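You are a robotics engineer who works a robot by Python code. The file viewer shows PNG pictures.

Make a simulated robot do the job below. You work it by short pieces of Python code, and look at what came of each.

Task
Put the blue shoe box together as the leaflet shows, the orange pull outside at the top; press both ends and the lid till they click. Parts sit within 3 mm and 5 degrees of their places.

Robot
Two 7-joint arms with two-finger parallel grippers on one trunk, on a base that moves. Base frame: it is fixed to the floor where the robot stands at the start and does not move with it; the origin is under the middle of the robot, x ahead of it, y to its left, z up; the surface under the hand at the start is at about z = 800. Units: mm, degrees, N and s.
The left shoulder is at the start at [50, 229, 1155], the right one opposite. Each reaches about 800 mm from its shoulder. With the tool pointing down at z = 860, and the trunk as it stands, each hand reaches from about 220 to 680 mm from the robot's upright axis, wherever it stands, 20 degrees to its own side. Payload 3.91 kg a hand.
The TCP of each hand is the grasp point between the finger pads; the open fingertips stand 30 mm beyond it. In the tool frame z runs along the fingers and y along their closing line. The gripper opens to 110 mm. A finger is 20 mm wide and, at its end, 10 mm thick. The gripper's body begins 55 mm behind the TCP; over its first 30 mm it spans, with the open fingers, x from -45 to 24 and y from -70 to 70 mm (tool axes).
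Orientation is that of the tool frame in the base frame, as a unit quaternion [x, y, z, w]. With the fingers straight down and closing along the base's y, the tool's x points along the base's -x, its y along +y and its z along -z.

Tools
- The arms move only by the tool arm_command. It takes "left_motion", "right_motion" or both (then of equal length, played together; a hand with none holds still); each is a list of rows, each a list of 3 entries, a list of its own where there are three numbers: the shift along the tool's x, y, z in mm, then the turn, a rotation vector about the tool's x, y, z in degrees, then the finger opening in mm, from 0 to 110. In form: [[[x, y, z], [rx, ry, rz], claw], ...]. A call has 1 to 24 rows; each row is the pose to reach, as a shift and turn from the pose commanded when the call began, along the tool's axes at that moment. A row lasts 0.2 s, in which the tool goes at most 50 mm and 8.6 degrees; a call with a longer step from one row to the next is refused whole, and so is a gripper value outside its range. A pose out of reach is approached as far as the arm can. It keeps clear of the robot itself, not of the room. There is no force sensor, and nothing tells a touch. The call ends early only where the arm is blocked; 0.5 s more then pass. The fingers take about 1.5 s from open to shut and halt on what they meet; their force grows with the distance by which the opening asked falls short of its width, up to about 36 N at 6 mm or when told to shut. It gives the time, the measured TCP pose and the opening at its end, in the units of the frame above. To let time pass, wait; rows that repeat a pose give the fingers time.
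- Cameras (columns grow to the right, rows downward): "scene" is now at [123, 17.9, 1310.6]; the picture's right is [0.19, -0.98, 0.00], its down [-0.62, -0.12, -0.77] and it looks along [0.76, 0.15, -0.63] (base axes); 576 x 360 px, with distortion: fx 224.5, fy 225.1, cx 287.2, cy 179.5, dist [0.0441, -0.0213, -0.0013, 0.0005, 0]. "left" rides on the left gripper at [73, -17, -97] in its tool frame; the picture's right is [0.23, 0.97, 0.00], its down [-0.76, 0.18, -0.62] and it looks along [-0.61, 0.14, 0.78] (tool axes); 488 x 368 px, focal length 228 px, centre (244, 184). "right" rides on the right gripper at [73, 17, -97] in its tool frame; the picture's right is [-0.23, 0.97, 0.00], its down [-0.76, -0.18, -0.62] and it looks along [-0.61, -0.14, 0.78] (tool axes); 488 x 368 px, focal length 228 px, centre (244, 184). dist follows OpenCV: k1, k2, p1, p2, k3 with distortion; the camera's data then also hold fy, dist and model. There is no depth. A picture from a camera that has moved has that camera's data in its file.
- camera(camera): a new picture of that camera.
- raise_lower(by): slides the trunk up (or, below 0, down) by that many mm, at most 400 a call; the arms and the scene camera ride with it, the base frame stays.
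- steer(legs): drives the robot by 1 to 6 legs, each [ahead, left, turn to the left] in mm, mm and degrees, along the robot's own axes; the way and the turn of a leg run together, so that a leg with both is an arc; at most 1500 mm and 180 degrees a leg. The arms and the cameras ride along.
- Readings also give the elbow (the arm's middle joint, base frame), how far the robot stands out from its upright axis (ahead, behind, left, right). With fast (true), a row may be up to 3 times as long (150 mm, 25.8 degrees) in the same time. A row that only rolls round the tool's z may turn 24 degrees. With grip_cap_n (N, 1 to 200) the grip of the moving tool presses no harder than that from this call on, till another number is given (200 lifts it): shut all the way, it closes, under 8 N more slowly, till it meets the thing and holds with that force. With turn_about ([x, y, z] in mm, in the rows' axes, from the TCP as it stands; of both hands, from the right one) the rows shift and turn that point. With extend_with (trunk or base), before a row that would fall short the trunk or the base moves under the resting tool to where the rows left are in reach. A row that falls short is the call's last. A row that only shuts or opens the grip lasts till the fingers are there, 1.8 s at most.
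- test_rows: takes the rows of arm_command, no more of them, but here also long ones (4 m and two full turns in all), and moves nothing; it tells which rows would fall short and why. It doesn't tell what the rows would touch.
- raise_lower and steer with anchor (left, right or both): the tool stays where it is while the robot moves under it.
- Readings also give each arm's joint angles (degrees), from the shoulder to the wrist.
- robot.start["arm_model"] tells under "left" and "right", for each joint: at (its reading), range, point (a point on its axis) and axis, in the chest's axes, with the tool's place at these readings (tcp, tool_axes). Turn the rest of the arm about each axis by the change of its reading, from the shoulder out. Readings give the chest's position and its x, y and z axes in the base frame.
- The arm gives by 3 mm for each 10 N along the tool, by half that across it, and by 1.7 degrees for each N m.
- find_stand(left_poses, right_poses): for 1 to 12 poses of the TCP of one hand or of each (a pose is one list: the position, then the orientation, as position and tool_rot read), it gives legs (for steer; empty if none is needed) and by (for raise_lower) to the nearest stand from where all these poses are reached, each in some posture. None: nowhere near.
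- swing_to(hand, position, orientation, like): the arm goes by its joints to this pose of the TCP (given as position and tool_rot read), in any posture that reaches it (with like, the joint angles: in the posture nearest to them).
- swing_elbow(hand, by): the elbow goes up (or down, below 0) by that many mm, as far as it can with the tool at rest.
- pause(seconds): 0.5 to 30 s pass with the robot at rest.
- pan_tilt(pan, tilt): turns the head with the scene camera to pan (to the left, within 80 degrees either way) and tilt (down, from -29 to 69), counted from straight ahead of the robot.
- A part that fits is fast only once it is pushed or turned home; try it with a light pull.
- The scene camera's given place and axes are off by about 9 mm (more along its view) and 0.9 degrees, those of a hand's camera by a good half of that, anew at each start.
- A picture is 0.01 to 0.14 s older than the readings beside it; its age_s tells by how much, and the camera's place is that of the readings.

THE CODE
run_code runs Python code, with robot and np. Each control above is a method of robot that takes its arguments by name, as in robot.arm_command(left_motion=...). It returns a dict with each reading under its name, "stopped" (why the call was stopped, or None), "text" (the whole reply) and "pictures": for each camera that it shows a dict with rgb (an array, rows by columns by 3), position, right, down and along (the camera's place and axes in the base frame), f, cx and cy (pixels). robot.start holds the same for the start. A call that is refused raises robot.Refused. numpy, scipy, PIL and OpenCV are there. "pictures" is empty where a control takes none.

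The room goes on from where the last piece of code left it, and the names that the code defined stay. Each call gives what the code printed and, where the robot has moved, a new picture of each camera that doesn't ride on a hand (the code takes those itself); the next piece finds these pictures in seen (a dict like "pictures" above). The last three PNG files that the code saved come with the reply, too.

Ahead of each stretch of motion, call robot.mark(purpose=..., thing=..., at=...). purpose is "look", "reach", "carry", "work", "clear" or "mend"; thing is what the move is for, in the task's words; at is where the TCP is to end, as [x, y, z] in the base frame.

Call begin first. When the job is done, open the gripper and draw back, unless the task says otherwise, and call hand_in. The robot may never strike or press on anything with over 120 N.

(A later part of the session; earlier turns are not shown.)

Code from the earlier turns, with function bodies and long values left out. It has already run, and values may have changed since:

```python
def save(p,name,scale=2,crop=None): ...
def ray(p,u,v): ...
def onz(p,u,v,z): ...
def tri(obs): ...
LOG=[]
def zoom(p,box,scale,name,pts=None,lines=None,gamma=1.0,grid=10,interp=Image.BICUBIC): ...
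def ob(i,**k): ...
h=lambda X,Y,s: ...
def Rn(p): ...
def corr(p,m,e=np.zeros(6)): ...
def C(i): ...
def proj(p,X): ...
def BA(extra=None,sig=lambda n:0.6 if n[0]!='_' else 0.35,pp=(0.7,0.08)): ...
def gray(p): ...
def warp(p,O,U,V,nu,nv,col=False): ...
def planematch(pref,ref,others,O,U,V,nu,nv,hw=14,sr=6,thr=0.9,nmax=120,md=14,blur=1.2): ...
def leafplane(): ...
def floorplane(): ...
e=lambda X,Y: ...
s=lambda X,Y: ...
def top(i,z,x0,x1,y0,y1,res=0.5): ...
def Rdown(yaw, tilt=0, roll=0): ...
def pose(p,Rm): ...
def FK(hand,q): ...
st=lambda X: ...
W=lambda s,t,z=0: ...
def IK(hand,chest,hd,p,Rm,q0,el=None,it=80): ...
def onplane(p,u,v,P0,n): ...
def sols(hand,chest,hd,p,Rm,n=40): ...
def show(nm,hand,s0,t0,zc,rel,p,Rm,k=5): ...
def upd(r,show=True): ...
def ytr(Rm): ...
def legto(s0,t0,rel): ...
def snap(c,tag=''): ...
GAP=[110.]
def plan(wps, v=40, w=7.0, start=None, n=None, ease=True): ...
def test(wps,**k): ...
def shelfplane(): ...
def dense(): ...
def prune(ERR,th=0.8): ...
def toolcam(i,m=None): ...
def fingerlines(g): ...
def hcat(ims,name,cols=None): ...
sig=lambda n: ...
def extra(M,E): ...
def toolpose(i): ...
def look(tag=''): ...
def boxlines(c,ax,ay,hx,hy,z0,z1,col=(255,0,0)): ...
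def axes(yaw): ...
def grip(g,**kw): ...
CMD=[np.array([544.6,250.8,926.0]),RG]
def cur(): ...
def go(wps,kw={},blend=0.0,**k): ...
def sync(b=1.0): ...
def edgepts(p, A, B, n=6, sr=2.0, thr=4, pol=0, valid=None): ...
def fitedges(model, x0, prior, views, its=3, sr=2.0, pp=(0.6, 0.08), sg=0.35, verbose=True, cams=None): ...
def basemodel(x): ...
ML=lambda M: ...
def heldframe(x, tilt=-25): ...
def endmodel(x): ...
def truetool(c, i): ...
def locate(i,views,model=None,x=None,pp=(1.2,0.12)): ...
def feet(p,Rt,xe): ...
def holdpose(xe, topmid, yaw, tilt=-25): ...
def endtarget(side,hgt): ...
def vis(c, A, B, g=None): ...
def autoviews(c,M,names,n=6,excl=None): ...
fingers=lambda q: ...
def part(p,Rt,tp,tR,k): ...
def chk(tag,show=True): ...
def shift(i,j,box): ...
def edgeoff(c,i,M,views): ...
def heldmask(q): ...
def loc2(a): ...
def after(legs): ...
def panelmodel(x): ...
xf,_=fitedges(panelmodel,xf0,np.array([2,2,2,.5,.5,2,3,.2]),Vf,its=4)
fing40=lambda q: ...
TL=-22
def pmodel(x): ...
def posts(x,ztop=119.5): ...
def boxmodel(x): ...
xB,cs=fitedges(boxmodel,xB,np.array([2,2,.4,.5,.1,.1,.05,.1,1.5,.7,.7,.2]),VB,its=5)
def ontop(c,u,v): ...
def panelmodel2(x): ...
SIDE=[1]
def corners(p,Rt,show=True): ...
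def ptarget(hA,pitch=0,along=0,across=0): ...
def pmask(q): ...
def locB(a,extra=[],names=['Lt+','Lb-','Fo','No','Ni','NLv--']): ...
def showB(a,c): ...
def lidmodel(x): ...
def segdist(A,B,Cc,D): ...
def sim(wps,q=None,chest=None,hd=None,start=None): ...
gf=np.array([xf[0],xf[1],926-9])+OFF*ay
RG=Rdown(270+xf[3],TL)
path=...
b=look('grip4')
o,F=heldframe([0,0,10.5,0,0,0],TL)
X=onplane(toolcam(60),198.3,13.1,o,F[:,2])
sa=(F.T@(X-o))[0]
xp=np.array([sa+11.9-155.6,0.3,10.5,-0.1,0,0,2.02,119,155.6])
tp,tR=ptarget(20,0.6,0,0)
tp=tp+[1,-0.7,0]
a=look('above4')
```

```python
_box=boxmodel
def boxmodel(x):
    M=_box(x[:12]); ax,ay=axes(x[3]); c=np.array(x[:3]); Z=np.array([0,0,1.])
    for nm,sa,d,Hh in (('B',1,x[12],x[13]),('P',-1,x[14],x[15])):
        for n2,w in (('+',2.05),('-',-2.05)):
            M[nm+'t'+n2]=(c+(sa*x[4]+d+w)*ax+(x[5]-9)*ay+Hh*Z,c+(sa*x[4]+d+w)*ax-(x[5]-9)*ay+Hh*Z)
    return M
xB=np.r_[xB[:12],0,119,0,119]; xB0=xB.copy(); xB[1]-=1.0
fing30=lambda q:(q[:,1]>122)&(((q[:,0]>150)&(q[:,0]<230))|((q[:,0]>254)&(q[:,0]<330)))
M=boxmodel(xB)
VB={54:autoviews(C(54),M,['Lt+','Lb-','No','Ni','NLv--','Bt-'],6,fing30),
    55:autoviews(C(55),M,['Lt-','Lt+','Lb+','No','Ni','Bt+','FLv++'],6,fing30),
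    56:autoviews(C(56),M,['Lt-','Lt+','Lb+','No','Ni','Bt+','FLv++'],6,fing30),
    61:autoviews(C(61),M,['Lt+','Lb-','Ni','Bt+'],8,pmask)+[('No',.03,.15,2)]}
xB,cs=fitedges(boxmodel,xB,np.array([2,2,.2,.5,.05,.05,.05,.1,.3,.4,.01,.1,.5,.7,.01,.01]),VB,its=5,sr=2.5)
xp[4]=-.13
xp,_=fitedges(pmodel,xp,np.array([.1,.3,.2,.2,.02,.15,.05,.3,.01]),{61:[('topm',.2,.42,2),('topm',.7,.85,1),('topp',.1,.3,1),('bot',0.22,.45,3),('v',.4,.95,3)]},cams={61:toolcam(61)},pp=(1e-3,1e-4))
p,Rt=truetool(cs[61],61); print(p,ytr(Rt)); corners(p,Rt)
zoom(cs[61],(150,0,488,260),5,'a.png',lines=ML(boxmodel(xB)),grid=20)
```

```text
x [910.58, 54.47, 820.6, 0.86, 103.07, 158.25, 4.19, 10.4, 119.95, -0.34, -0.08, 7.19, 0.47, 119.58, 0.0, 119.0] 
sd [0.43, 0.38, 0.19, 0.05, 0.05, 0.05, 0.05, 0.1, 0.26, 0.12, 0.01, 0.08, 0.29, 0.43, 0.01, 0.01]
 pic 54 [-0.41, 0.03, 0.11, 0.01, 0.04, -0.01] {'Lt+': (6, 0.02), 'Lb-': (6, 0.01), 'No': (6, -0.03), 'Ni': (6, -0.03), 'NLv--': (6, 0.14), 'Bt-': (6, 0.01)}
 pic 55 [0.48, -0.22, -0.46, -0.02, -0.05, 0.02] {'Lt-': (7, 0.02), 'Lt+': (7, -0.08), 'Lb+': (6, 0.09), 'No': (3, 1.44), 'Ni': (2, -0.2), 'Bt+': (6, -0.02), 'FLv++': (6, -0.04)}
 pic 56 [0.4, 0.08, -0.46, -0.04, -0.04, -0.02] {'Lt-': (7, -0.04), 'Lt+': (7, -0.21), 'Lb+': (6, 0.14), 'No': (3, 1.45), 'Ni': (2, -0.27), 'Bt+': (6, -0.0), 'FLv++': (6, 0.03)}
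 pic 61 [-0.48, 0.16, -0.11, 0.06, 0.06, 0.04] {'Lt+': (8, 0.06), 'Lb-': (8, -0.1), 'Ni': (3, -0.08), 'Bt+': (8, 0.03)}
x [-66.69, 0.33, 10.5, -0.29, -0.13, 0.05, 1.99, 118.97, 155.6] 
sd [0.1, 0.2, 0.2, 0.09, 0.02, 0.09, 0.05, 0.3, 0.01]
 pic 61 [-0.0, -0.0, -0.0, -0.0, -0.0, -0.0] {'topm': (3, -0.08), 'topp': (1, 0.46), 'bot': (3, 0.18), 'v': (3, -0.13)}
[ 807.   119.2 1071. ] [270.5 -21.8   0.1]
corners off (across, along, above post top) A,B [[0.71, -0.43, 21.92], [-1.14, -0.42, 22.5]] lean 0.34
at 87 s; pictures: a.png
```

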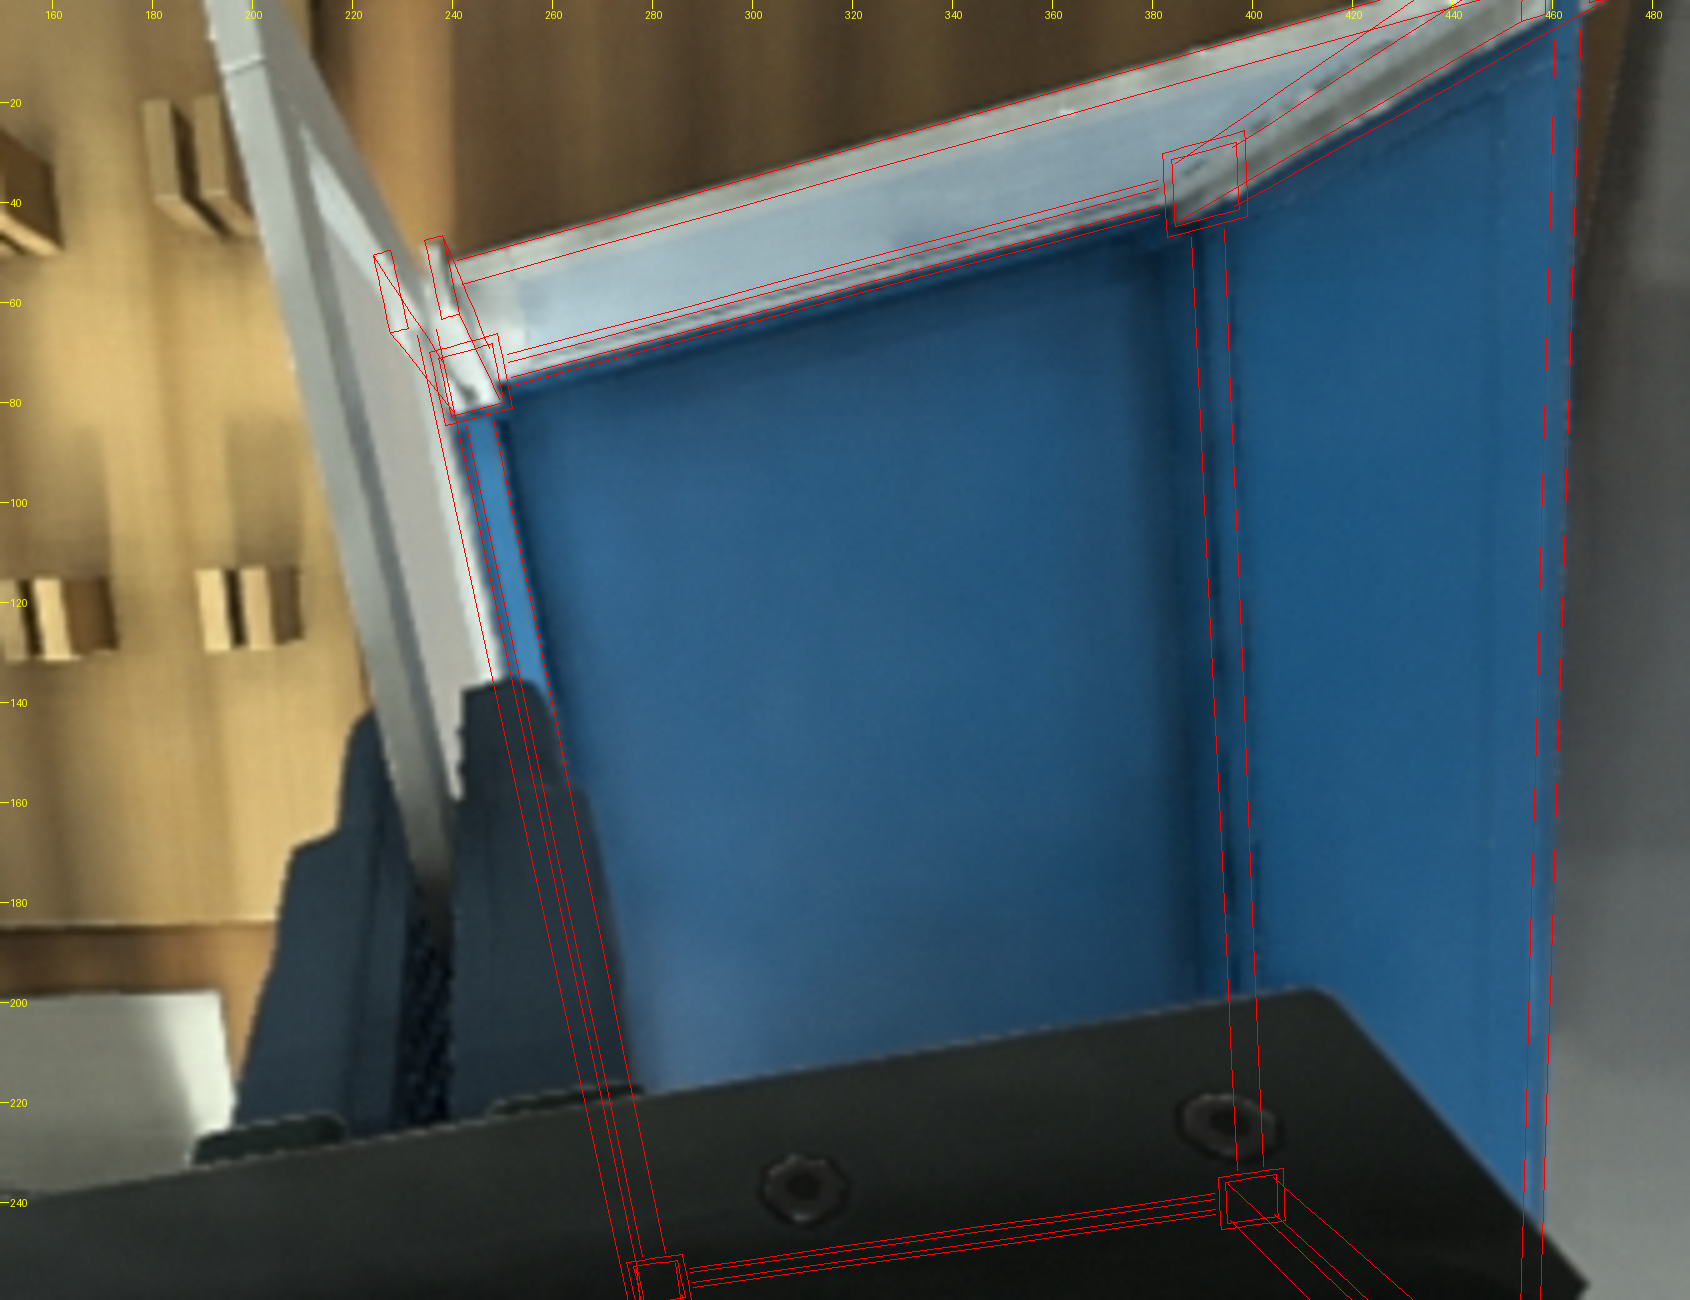

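```python
CMD[:]=[p,Rt]
tp,tR=ptarget(3.5,1.1,-0.9); _,tR=part(p,Rt,tp,tR,0.85)
go([(tp,tR,0)],v=10); a=look('above4b')
NB=['Lt+','Lb-','Ni','Bt+']
def showB(a,c):
    hcat([zoom(c,(215,30,265,100),12,None,lines=ML(_box(xB[:12])),grid=5),zoom(toolcam(a),(215,30,265,100),12,None,lines=ML(pmodel(xp)),grid=5),zoom(c,(185,0,265,100),8,None,grid=5,gamma=1.3)],'b.png')
p,Rt,c=locB(a,names=NB); showB(a,c)
```

```text
stopped None t 88.4 | R [806.7, 121.8, 1052.9] ypr [270.98, -20.61, -0.43] gap 3.0 q [85.8, 70.6, -93.5, 91.0, -81.7, 64.2, -29.9] elbow(s,t,z) [ 237.8 -704.6 1270.7] base [177.6, 55.2, 43.4] chest z 1280.8
   rows 3 off [ 0.5  1.2 -1.2] [-0.3, -0.17, -0.03]
   pic 62 cam-derived tcp [ 806.7  120.9 1053.5] [270.97, -20.57, -0.5]
x [910.58, 54.47, 820.6, 0.86, 103.07, 158.25, 4.19, 10.4, 119.95, -0.34, -0.08, 7.19, 0.47, 119.58, 0.0, 119.0] 
sd [0.0, 0.0, 0.0, 0.0, 0.0, 0.0, 0.0, 0.0, 0.0, 0.0, 0.0, 0.0, 0.0, 0.0, 0.0, 0.0]
 pic 62 [-0.53, 0.28, -0.22, 0.04, 0.05, 0.07] {'Lt+': (6, 0.05), 'Lb-': (6, -0.07), 'Ni': (3, -0.03), 'Bt+': (6, -0.05)}
tool [ 806.1  121.3 1053.3] [271.02, -20.61, -0.45]
corners off (across, along, above post top) A,B [[0.29, -0.51, 2.48], [0.02, -0.44, 9.31]] lean -0.13
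at 88 s; pictures: scene, b.png
```

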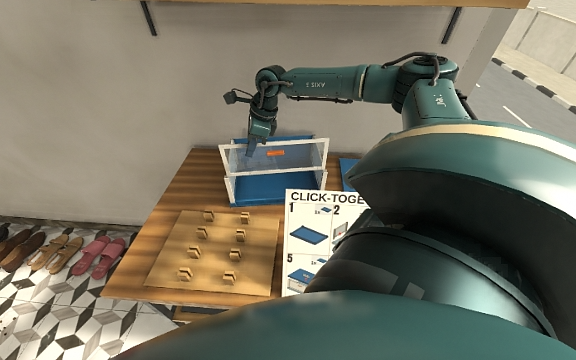

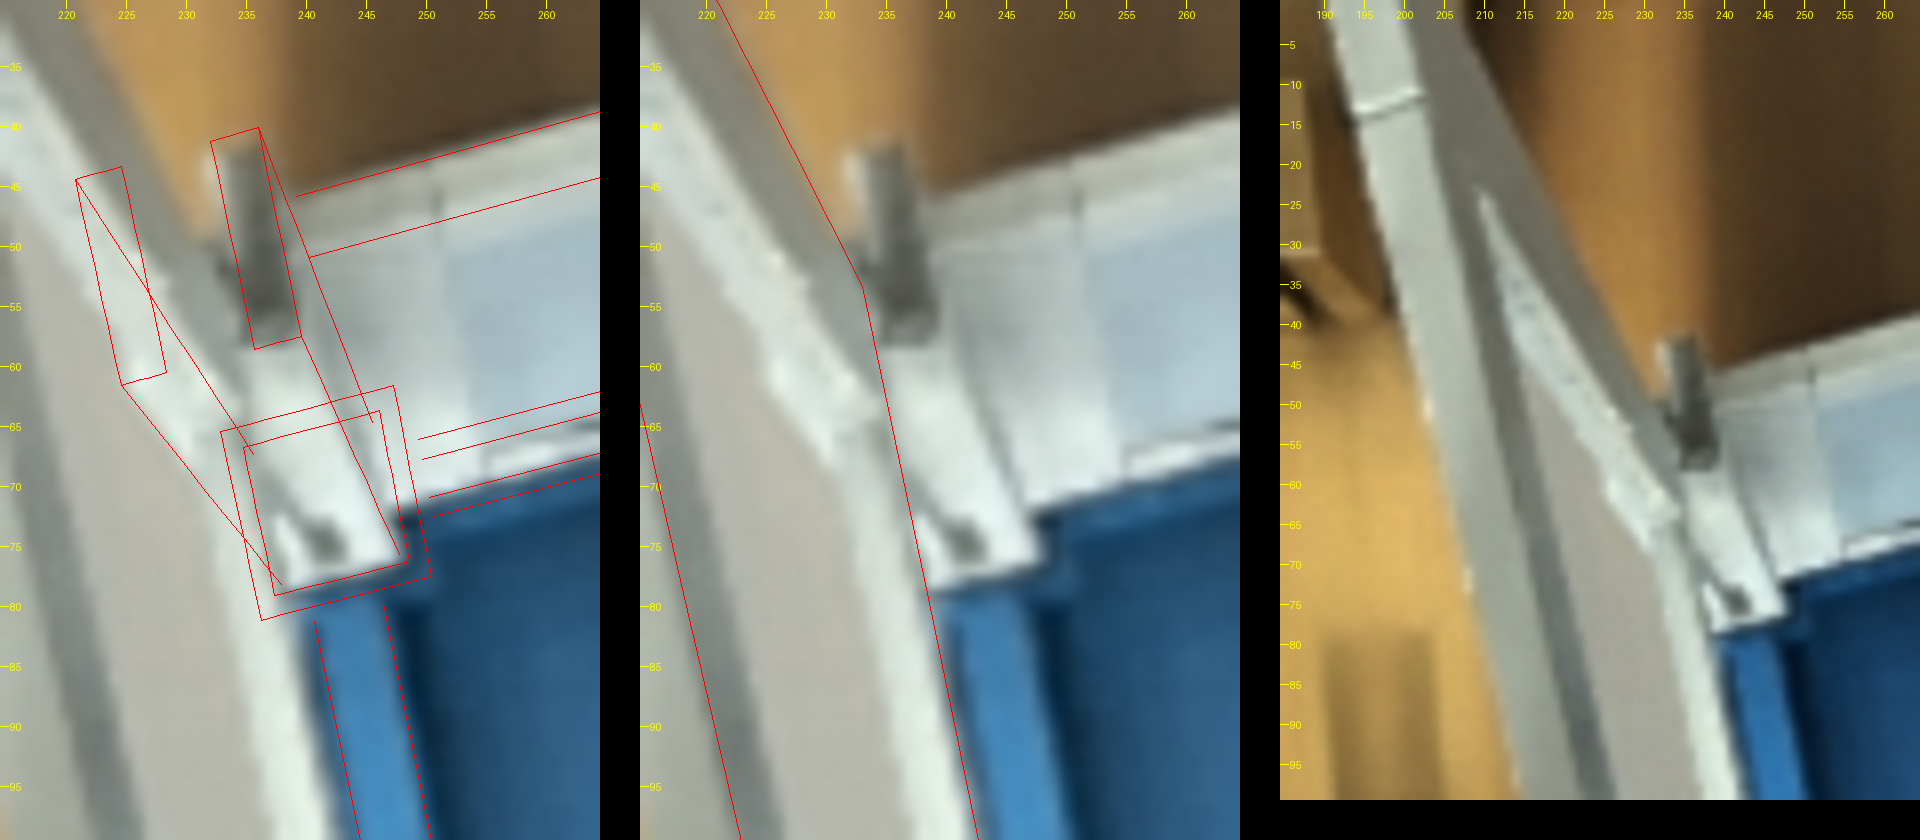

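```python
CMD[:]=[p,Rt]; ax,ay=axes(xB[3])
go([(p-0.1*ax+[0,0,-6.3],Rt,0)],v=3.5); a=look('in4a')
p,Rt,c=locB(a,names=NB); showB(a,c)
```

```text
stopped None t 89.3 | R [805.0, 119.8, 1048.6] ypr [271.01, -20.61, -0.6] gap 3.0 q [89.0, 70.6, -98.2, 91.2, -80.7, 62.5, -30.1] elbow(s,t,z) [ 236.2 -704.1 1272.4] base [177.6, 55.2, 43.4] chest z 1279.1
   rows 3 off [-1.  -1.5  1.6] [0.0, -0.14, -0.06]
   pic 63 cam-derived tcp [ 805.6  120.7 1047.2] [271.02, -20.62, -0.44]
x [910.58, 54.47, 820.6, 0.86, 103.07, 158.25, 4.19, 10.4, 119.95, -0.34, -0.08, 7.19, 0.47, 119.58, 0.0, 119.0] 
sd [0.0, 0.0, 0.0, 0.0, 0.0, 0.0, 0.0, 0.0, 0.0, 0.0, 0.0, 0.0, 0.0, 0.0, 0.0, 0.0]
 pic 63 [-0.13, 0.13, 0.46, 0.02, 0.01, 0.04] {'Lt+': (6, 0.02), 'Lb-': (6, -0.04), 'Ni': (3, 0.03), 'Bt+': (6, 0.01)}
tool [ 805.4  120.8 1047.6] [271.06, -20.63, -0.43]
corners off (across, along, above post top) A,B [[-0.51, -0.87, -3.12], [-0.56, -0.8, 3.58]] lean -0.11
at 89 s; pictures: scene, b.png
```

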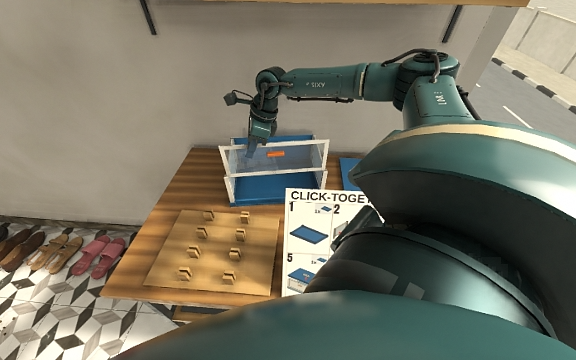

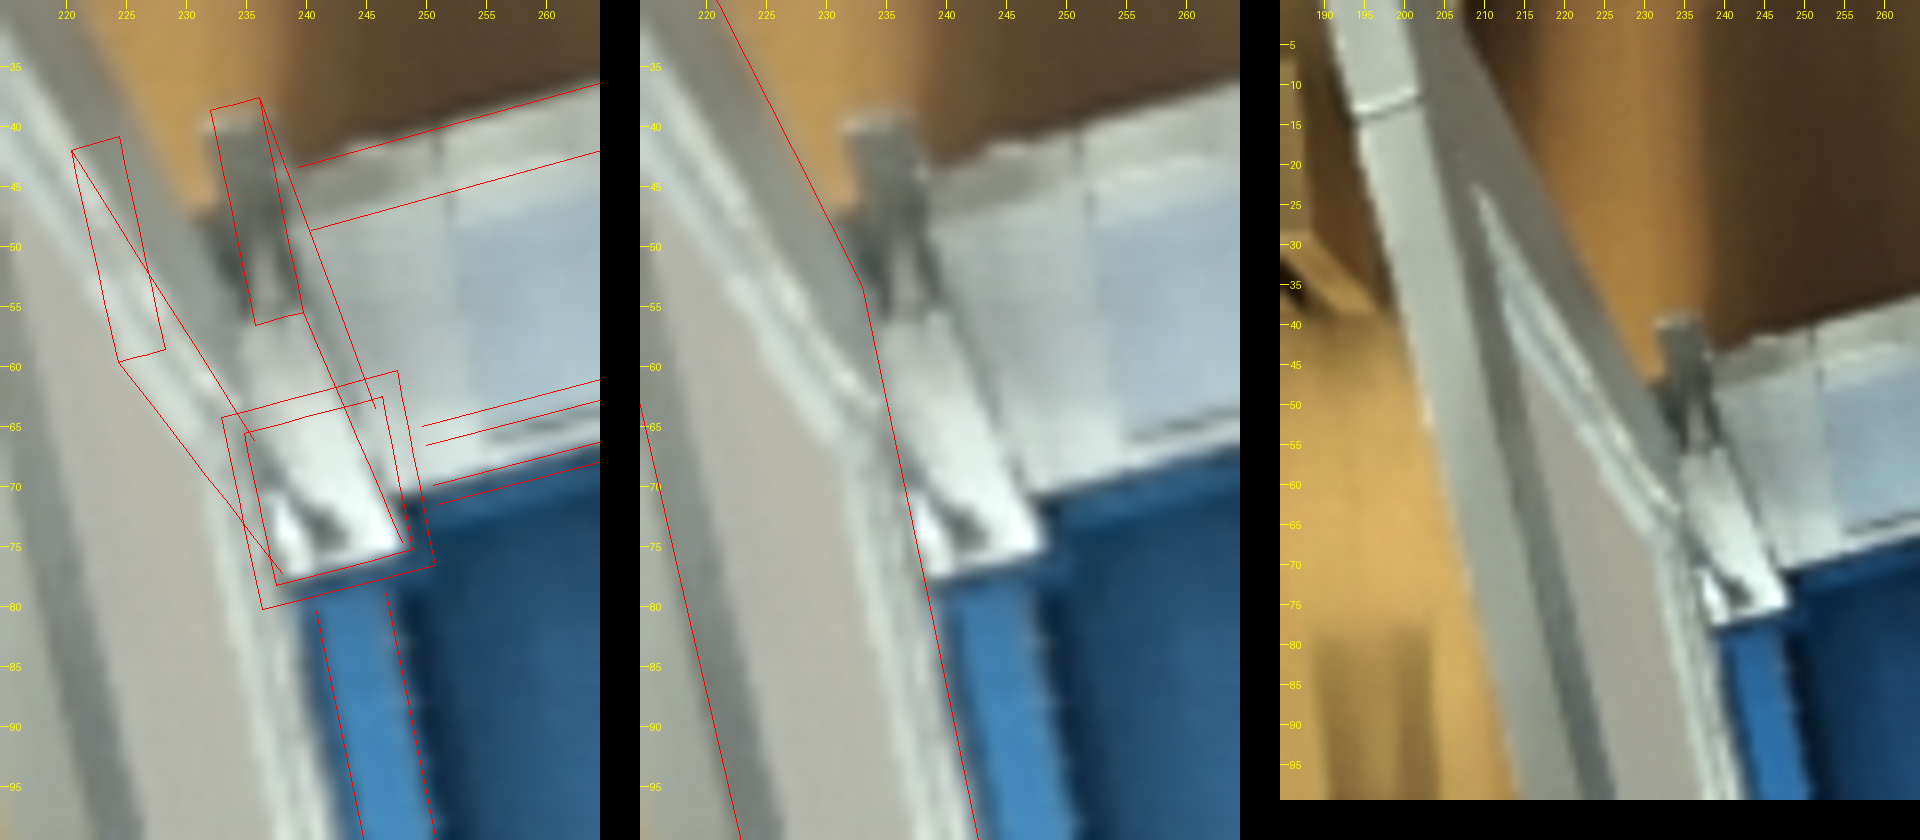

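```python
CMD[:]=[p,Rt]
q=p+1.4*ay+0.3*ax
rows=[plan([(q+[0,0,-d],Rt,0)],n=1)[0] for d in (0,0.5,2.5,5,7.5,10.5)]
upd(robot.arm_command(right_motion=rows)); CMD[:]=[q+[0,0,-10.5],Rt]; print(CMD[0])
a=look('in4b'); p,Rt,c=locB(a,names=NB); showB(a,c)
b=snap('scene','in4b'); zoom(C(b),(205,120,345,215),10,'a.png')
```

```text
stopped None t 90.7 | R [805.1, 121.7, 1036.2] ypr [271.01, -20.61, -0.6] gap 3.0 q [87.6, 70.1, -98.5, 90.6, -80.9, 61.0, -30.5] elbow(s,t,z) [ 236.3 -701.4 1271. ] base [177.6, 55.2, 43.4] chest z 1279.1
[ 805.7  122.3 1037.1]
   pic 64 cam-derived tcp [ 805.8  121.5 1035.4] [271.02, -20.48, -0.46]
x [910.58, 54.47, 820.6, 0.86, 103.07, 158.25, 4.19, 10.4, 119.95, -0.34, -0.08, 7.19, 0.47, 119.58, -0.0, 119.0] 
sd [0.0, 0.0, 0.0, 0.0, 0.0, 0.0, 0.0, 0.0, 0.0, 0.0, 0.0, 0.0, 0.0, 0.0, 0.0, 0.0]
 pic 64 [-0.27, 0.08, 0.08, 0.08, 0.03, 0.02] {'Lt+': (6, 0.05), 'Lb-': (6, -0.08), 'Ni': (3, -0.04), 'Bt+': (1, 0.05)}
tool [ 805.5  121.8 1035.4] [271.03, -20.56, -0.44]
corners off (across, along, above post top) A,B [[-0.4, -0.11, -15.47], [-0.59, -0.03, -8.36]] lean -0.12
at 91 s; pictures: scene, b.png, a.png
```

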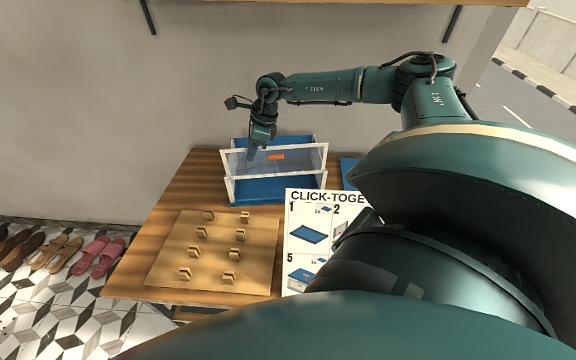

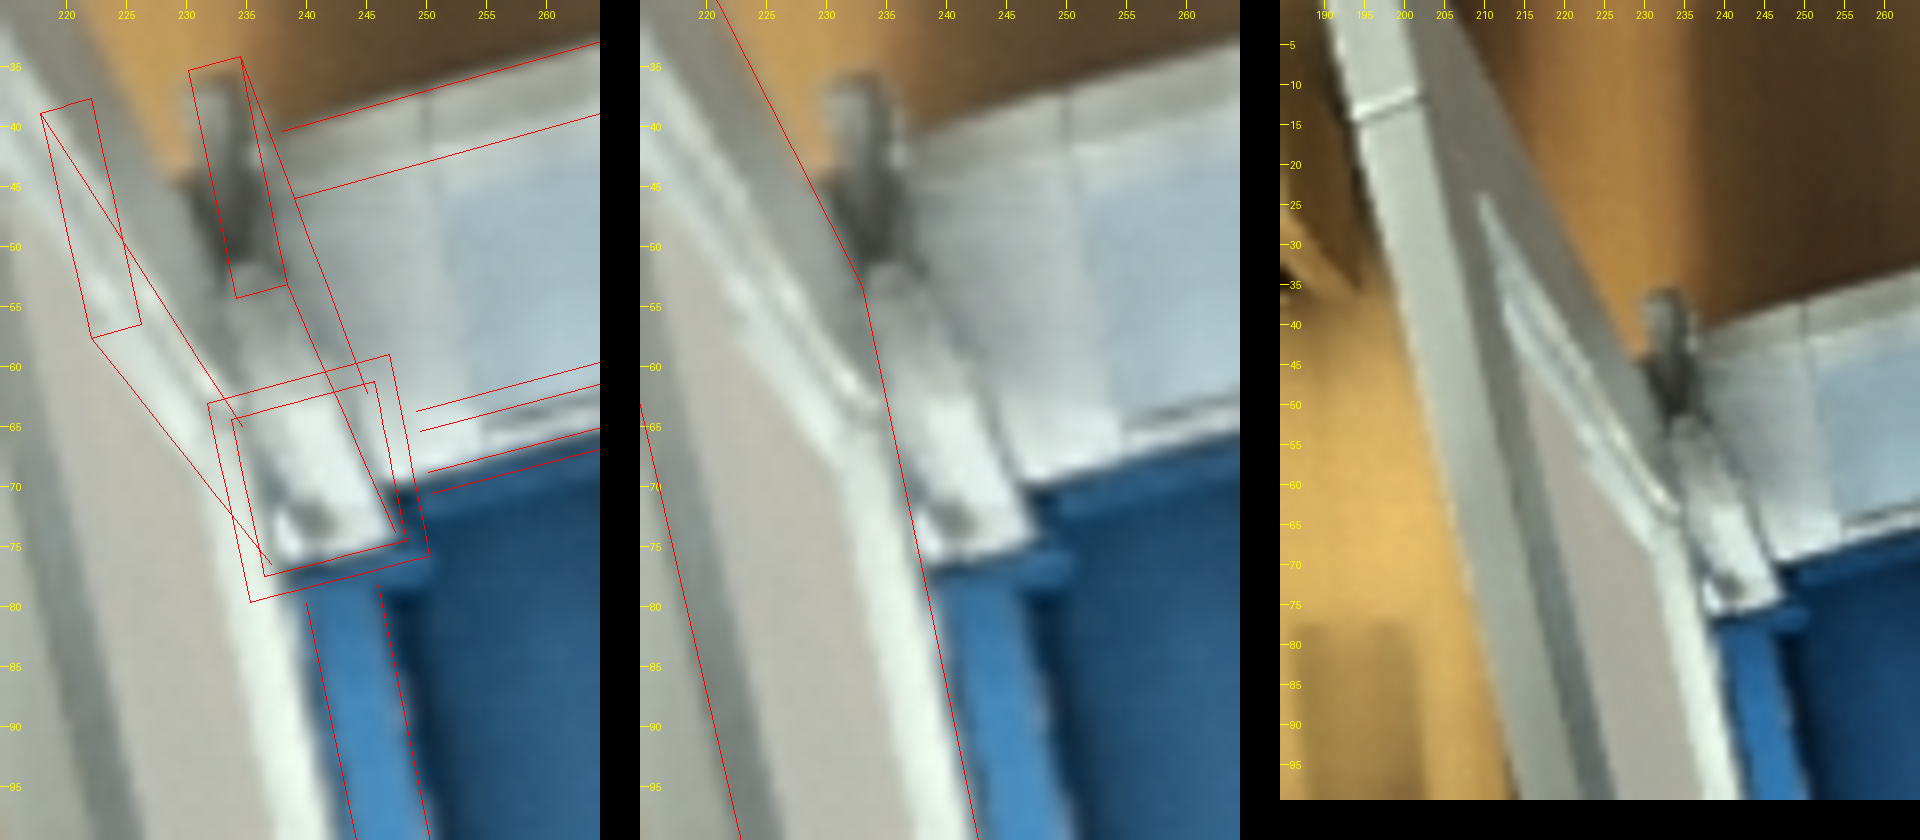

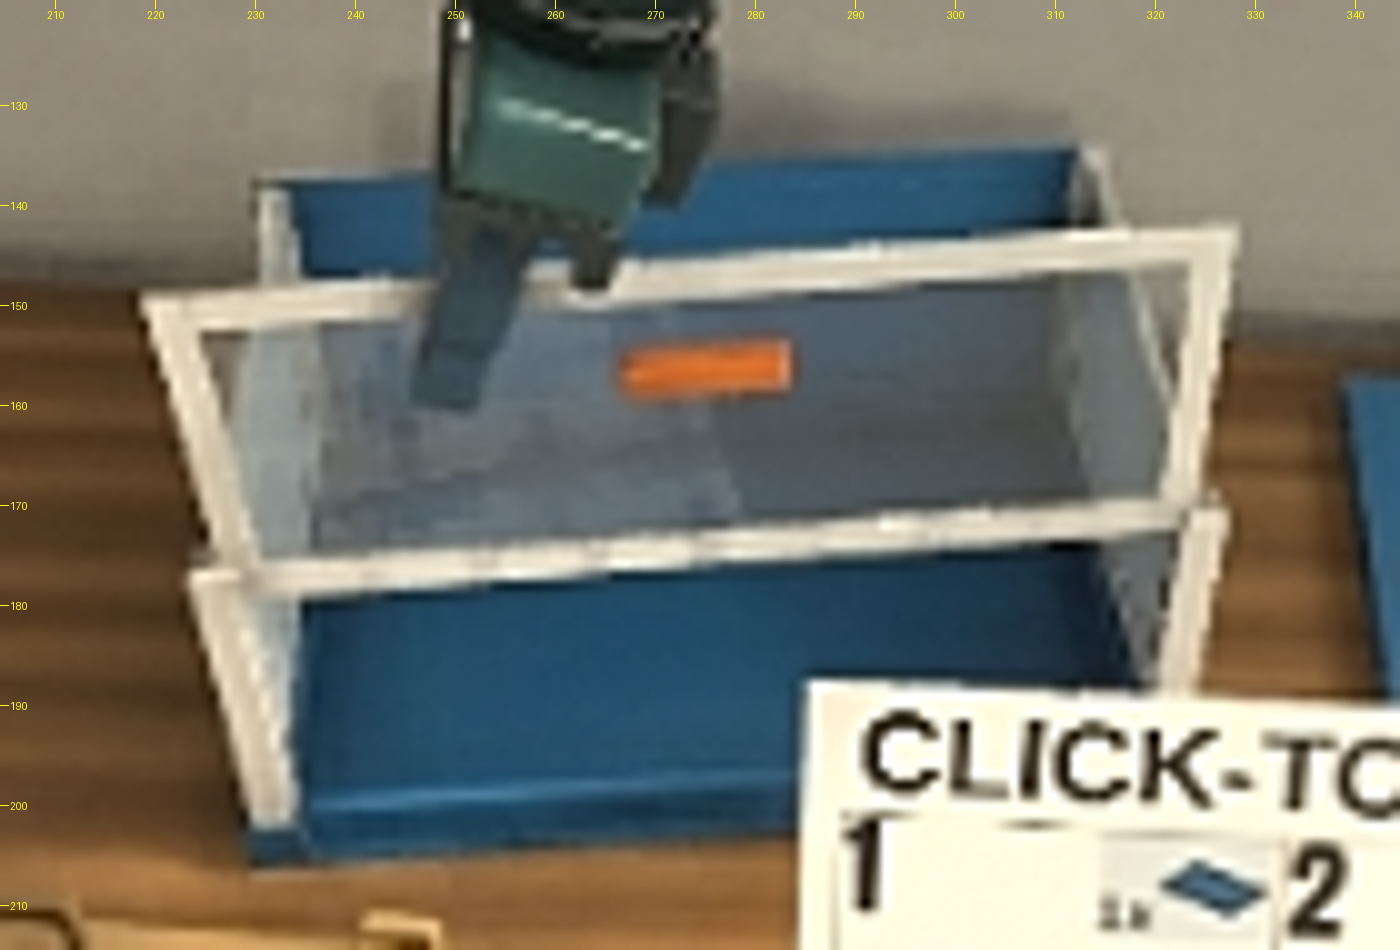

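```python
CMD[:]=[p,Rt]
robot.mark(purpose='work',thing='front panel with the orange pull',at=[806.5,120,929])
t1=ptarget(-26,0.1,0,0); t2=ptarget(-70,-0.05,0,0); t3=ptarget(-122.5,-0.05,0,0); print(t3[0])
go([(*t1,0),(*t2,0),(*t3,0)],v=9); a=look('in4d'); p,Rt,c=locB(a,names=['Lt+','Lb-','Ni'])
hcat([zoom(c,(150,0,400,200),4,None,lines=ML(boxmodel(xB)),grid=20),zoom(c,(185,0,265,100),8,None,grid=5,gamma=1.3)],'b.png')
```

```text
[806.2 119.3 926.3]
stopped None t 93.9 | R [805.5, 119.1, 929.6] ypr [271.23, -21.85, -0.4] gap 3.0 q [74.3, 65.4, -100.3, 83.0, -80.0, 46.1, -36.8] elbow(s,t,z) [ 238.2 -683.  1233. ] base [177.6, 55.2, 43.4] chest z 1279.3
   rows 14 off [-0.7 -0.2  3.3] [-0.06, -0.09, 0.18]
   pic 66 cam-derived tcp [805.6 120.7 930.3] [271.23, -21.85, -0.48]
x [910.58, 54.47, 820.6, 0.86, 103.07, 158.25, 4.19, 10.4, 119.95, -0.34, -0.08, 7.19, 0.47, 119.58, -0.0, 119.0] 
sd [0.0, 0.0, 0.0, 0.0, 0.0, 0.0, 0.0, 0.0, 0.0, 0.0, 0.0, 0.0, 0.0, 0.0, 0.0, 0.0]
 pic 66 [0.01, -0.43, -0.11, -0.03, 0.02, -0.07] {'Lb-': (6, -0.0)}
tool [805.5 120.2 930.2] [271.15, -21.82, -0.46]
corners off (across, along, above post top) A,B [[-0.5, 0.74, -118.76], [-0.11, 0.74, -118.51]] lean -0.14
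at 94 s; pictures: scene, b.png
```

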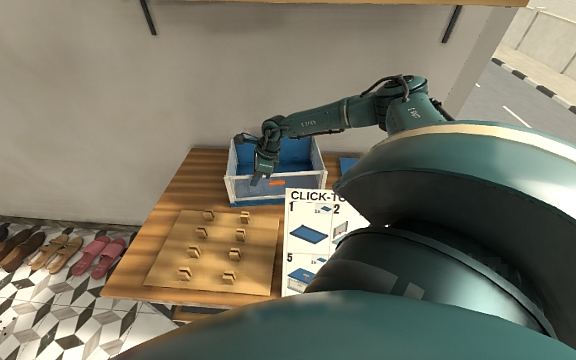

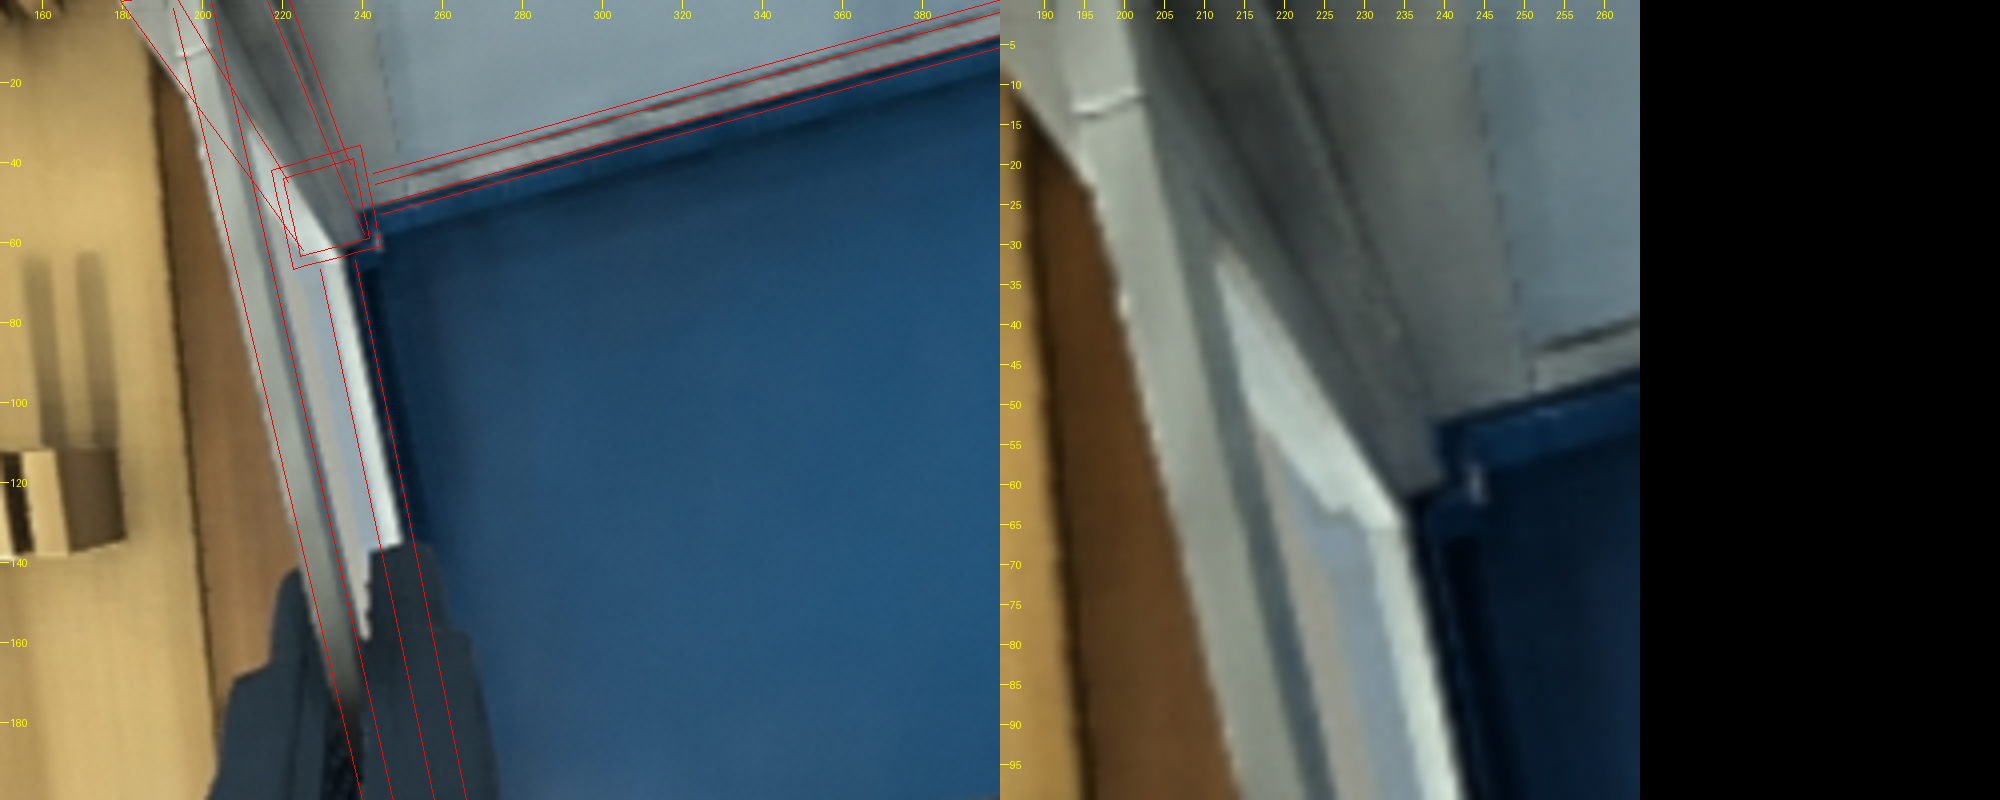

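```python
robot.mark(purpose='clear',thing='front panel with the orange pull',at=[807,118,990])
rows=[plan([(CMD[0]+[0,0,3],CMD[1],26)],n=1)[0]]; rows[0][2]=26
upd(robot.arm_command(right_motion=rows+[rows[0]])); GAP[0]=26; CMD[0]=CMD[0]+[0,0,3]
robot.mark(purpose='reach',thing='lid',at=[839,-314,847])
wp=[(CMD[0]+[0,0,60],CMD[1],28),([850,70,1050],Rdown(232,-21),34),([895,-10,1072],Rdown(185,-20),40)]
go(wp,blend=.6); a=look('top'); b=snap('scene','top')
zoom(C(a),(0,0,488,260),4,'a.png',lines=ML(boxmodel(xB)),grid=20)
zoom(C(b),(205,120,345,215),10,'b.png')
print('prop',st(onz(C(8),249,82,800)))
hcat([zoom(LOG[41],(385,30,435,80),12,None,gamma=.45,grid=5),zoom(LOG[35],(330,15,380,65),12,None,gamma=.45,grid=5),zoom(LOG[8],(160,120,230,230),6,None,gamma=.45)],'c.png')
```

```text
stopped None t 94.5 | R [804.4, 119.1, 931.7] ypr [271.25, -21.77, -0.49] gap 26.4 q [74.4, 65.5, -100.2, 83.3, -80.1, 46.3, -36.6] elbow(s,t,z) [ 238.2 -683.  1233. ] base [177.6, 55.2, 43.4] chest z 1279.1
stopped None t 98.0 | R [896.1, -9.3, 1072.6] ypr [185.02, -20.05, -0.07] gap 38.9 q [89.7, 78.9, -94.6, 89.1, -105.7, 72.2, 51.6] elbow(s,t,z) [ 219.7 -747.4 1275.5] base [177.6, 55.2, 43.4] chest z 1278.0
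   rows 15 off [1.1 0.7 0.6] [-0.06, -0.06, -0.01]
   pic 67 cam-derived tcp [ 895.    -7.4 1074.1] [185.13, -20.09, -0.01]
prop [ 210.  -472.7  800. ]
at 98 s; pictures: scene, a.png, b.png, c.png
```

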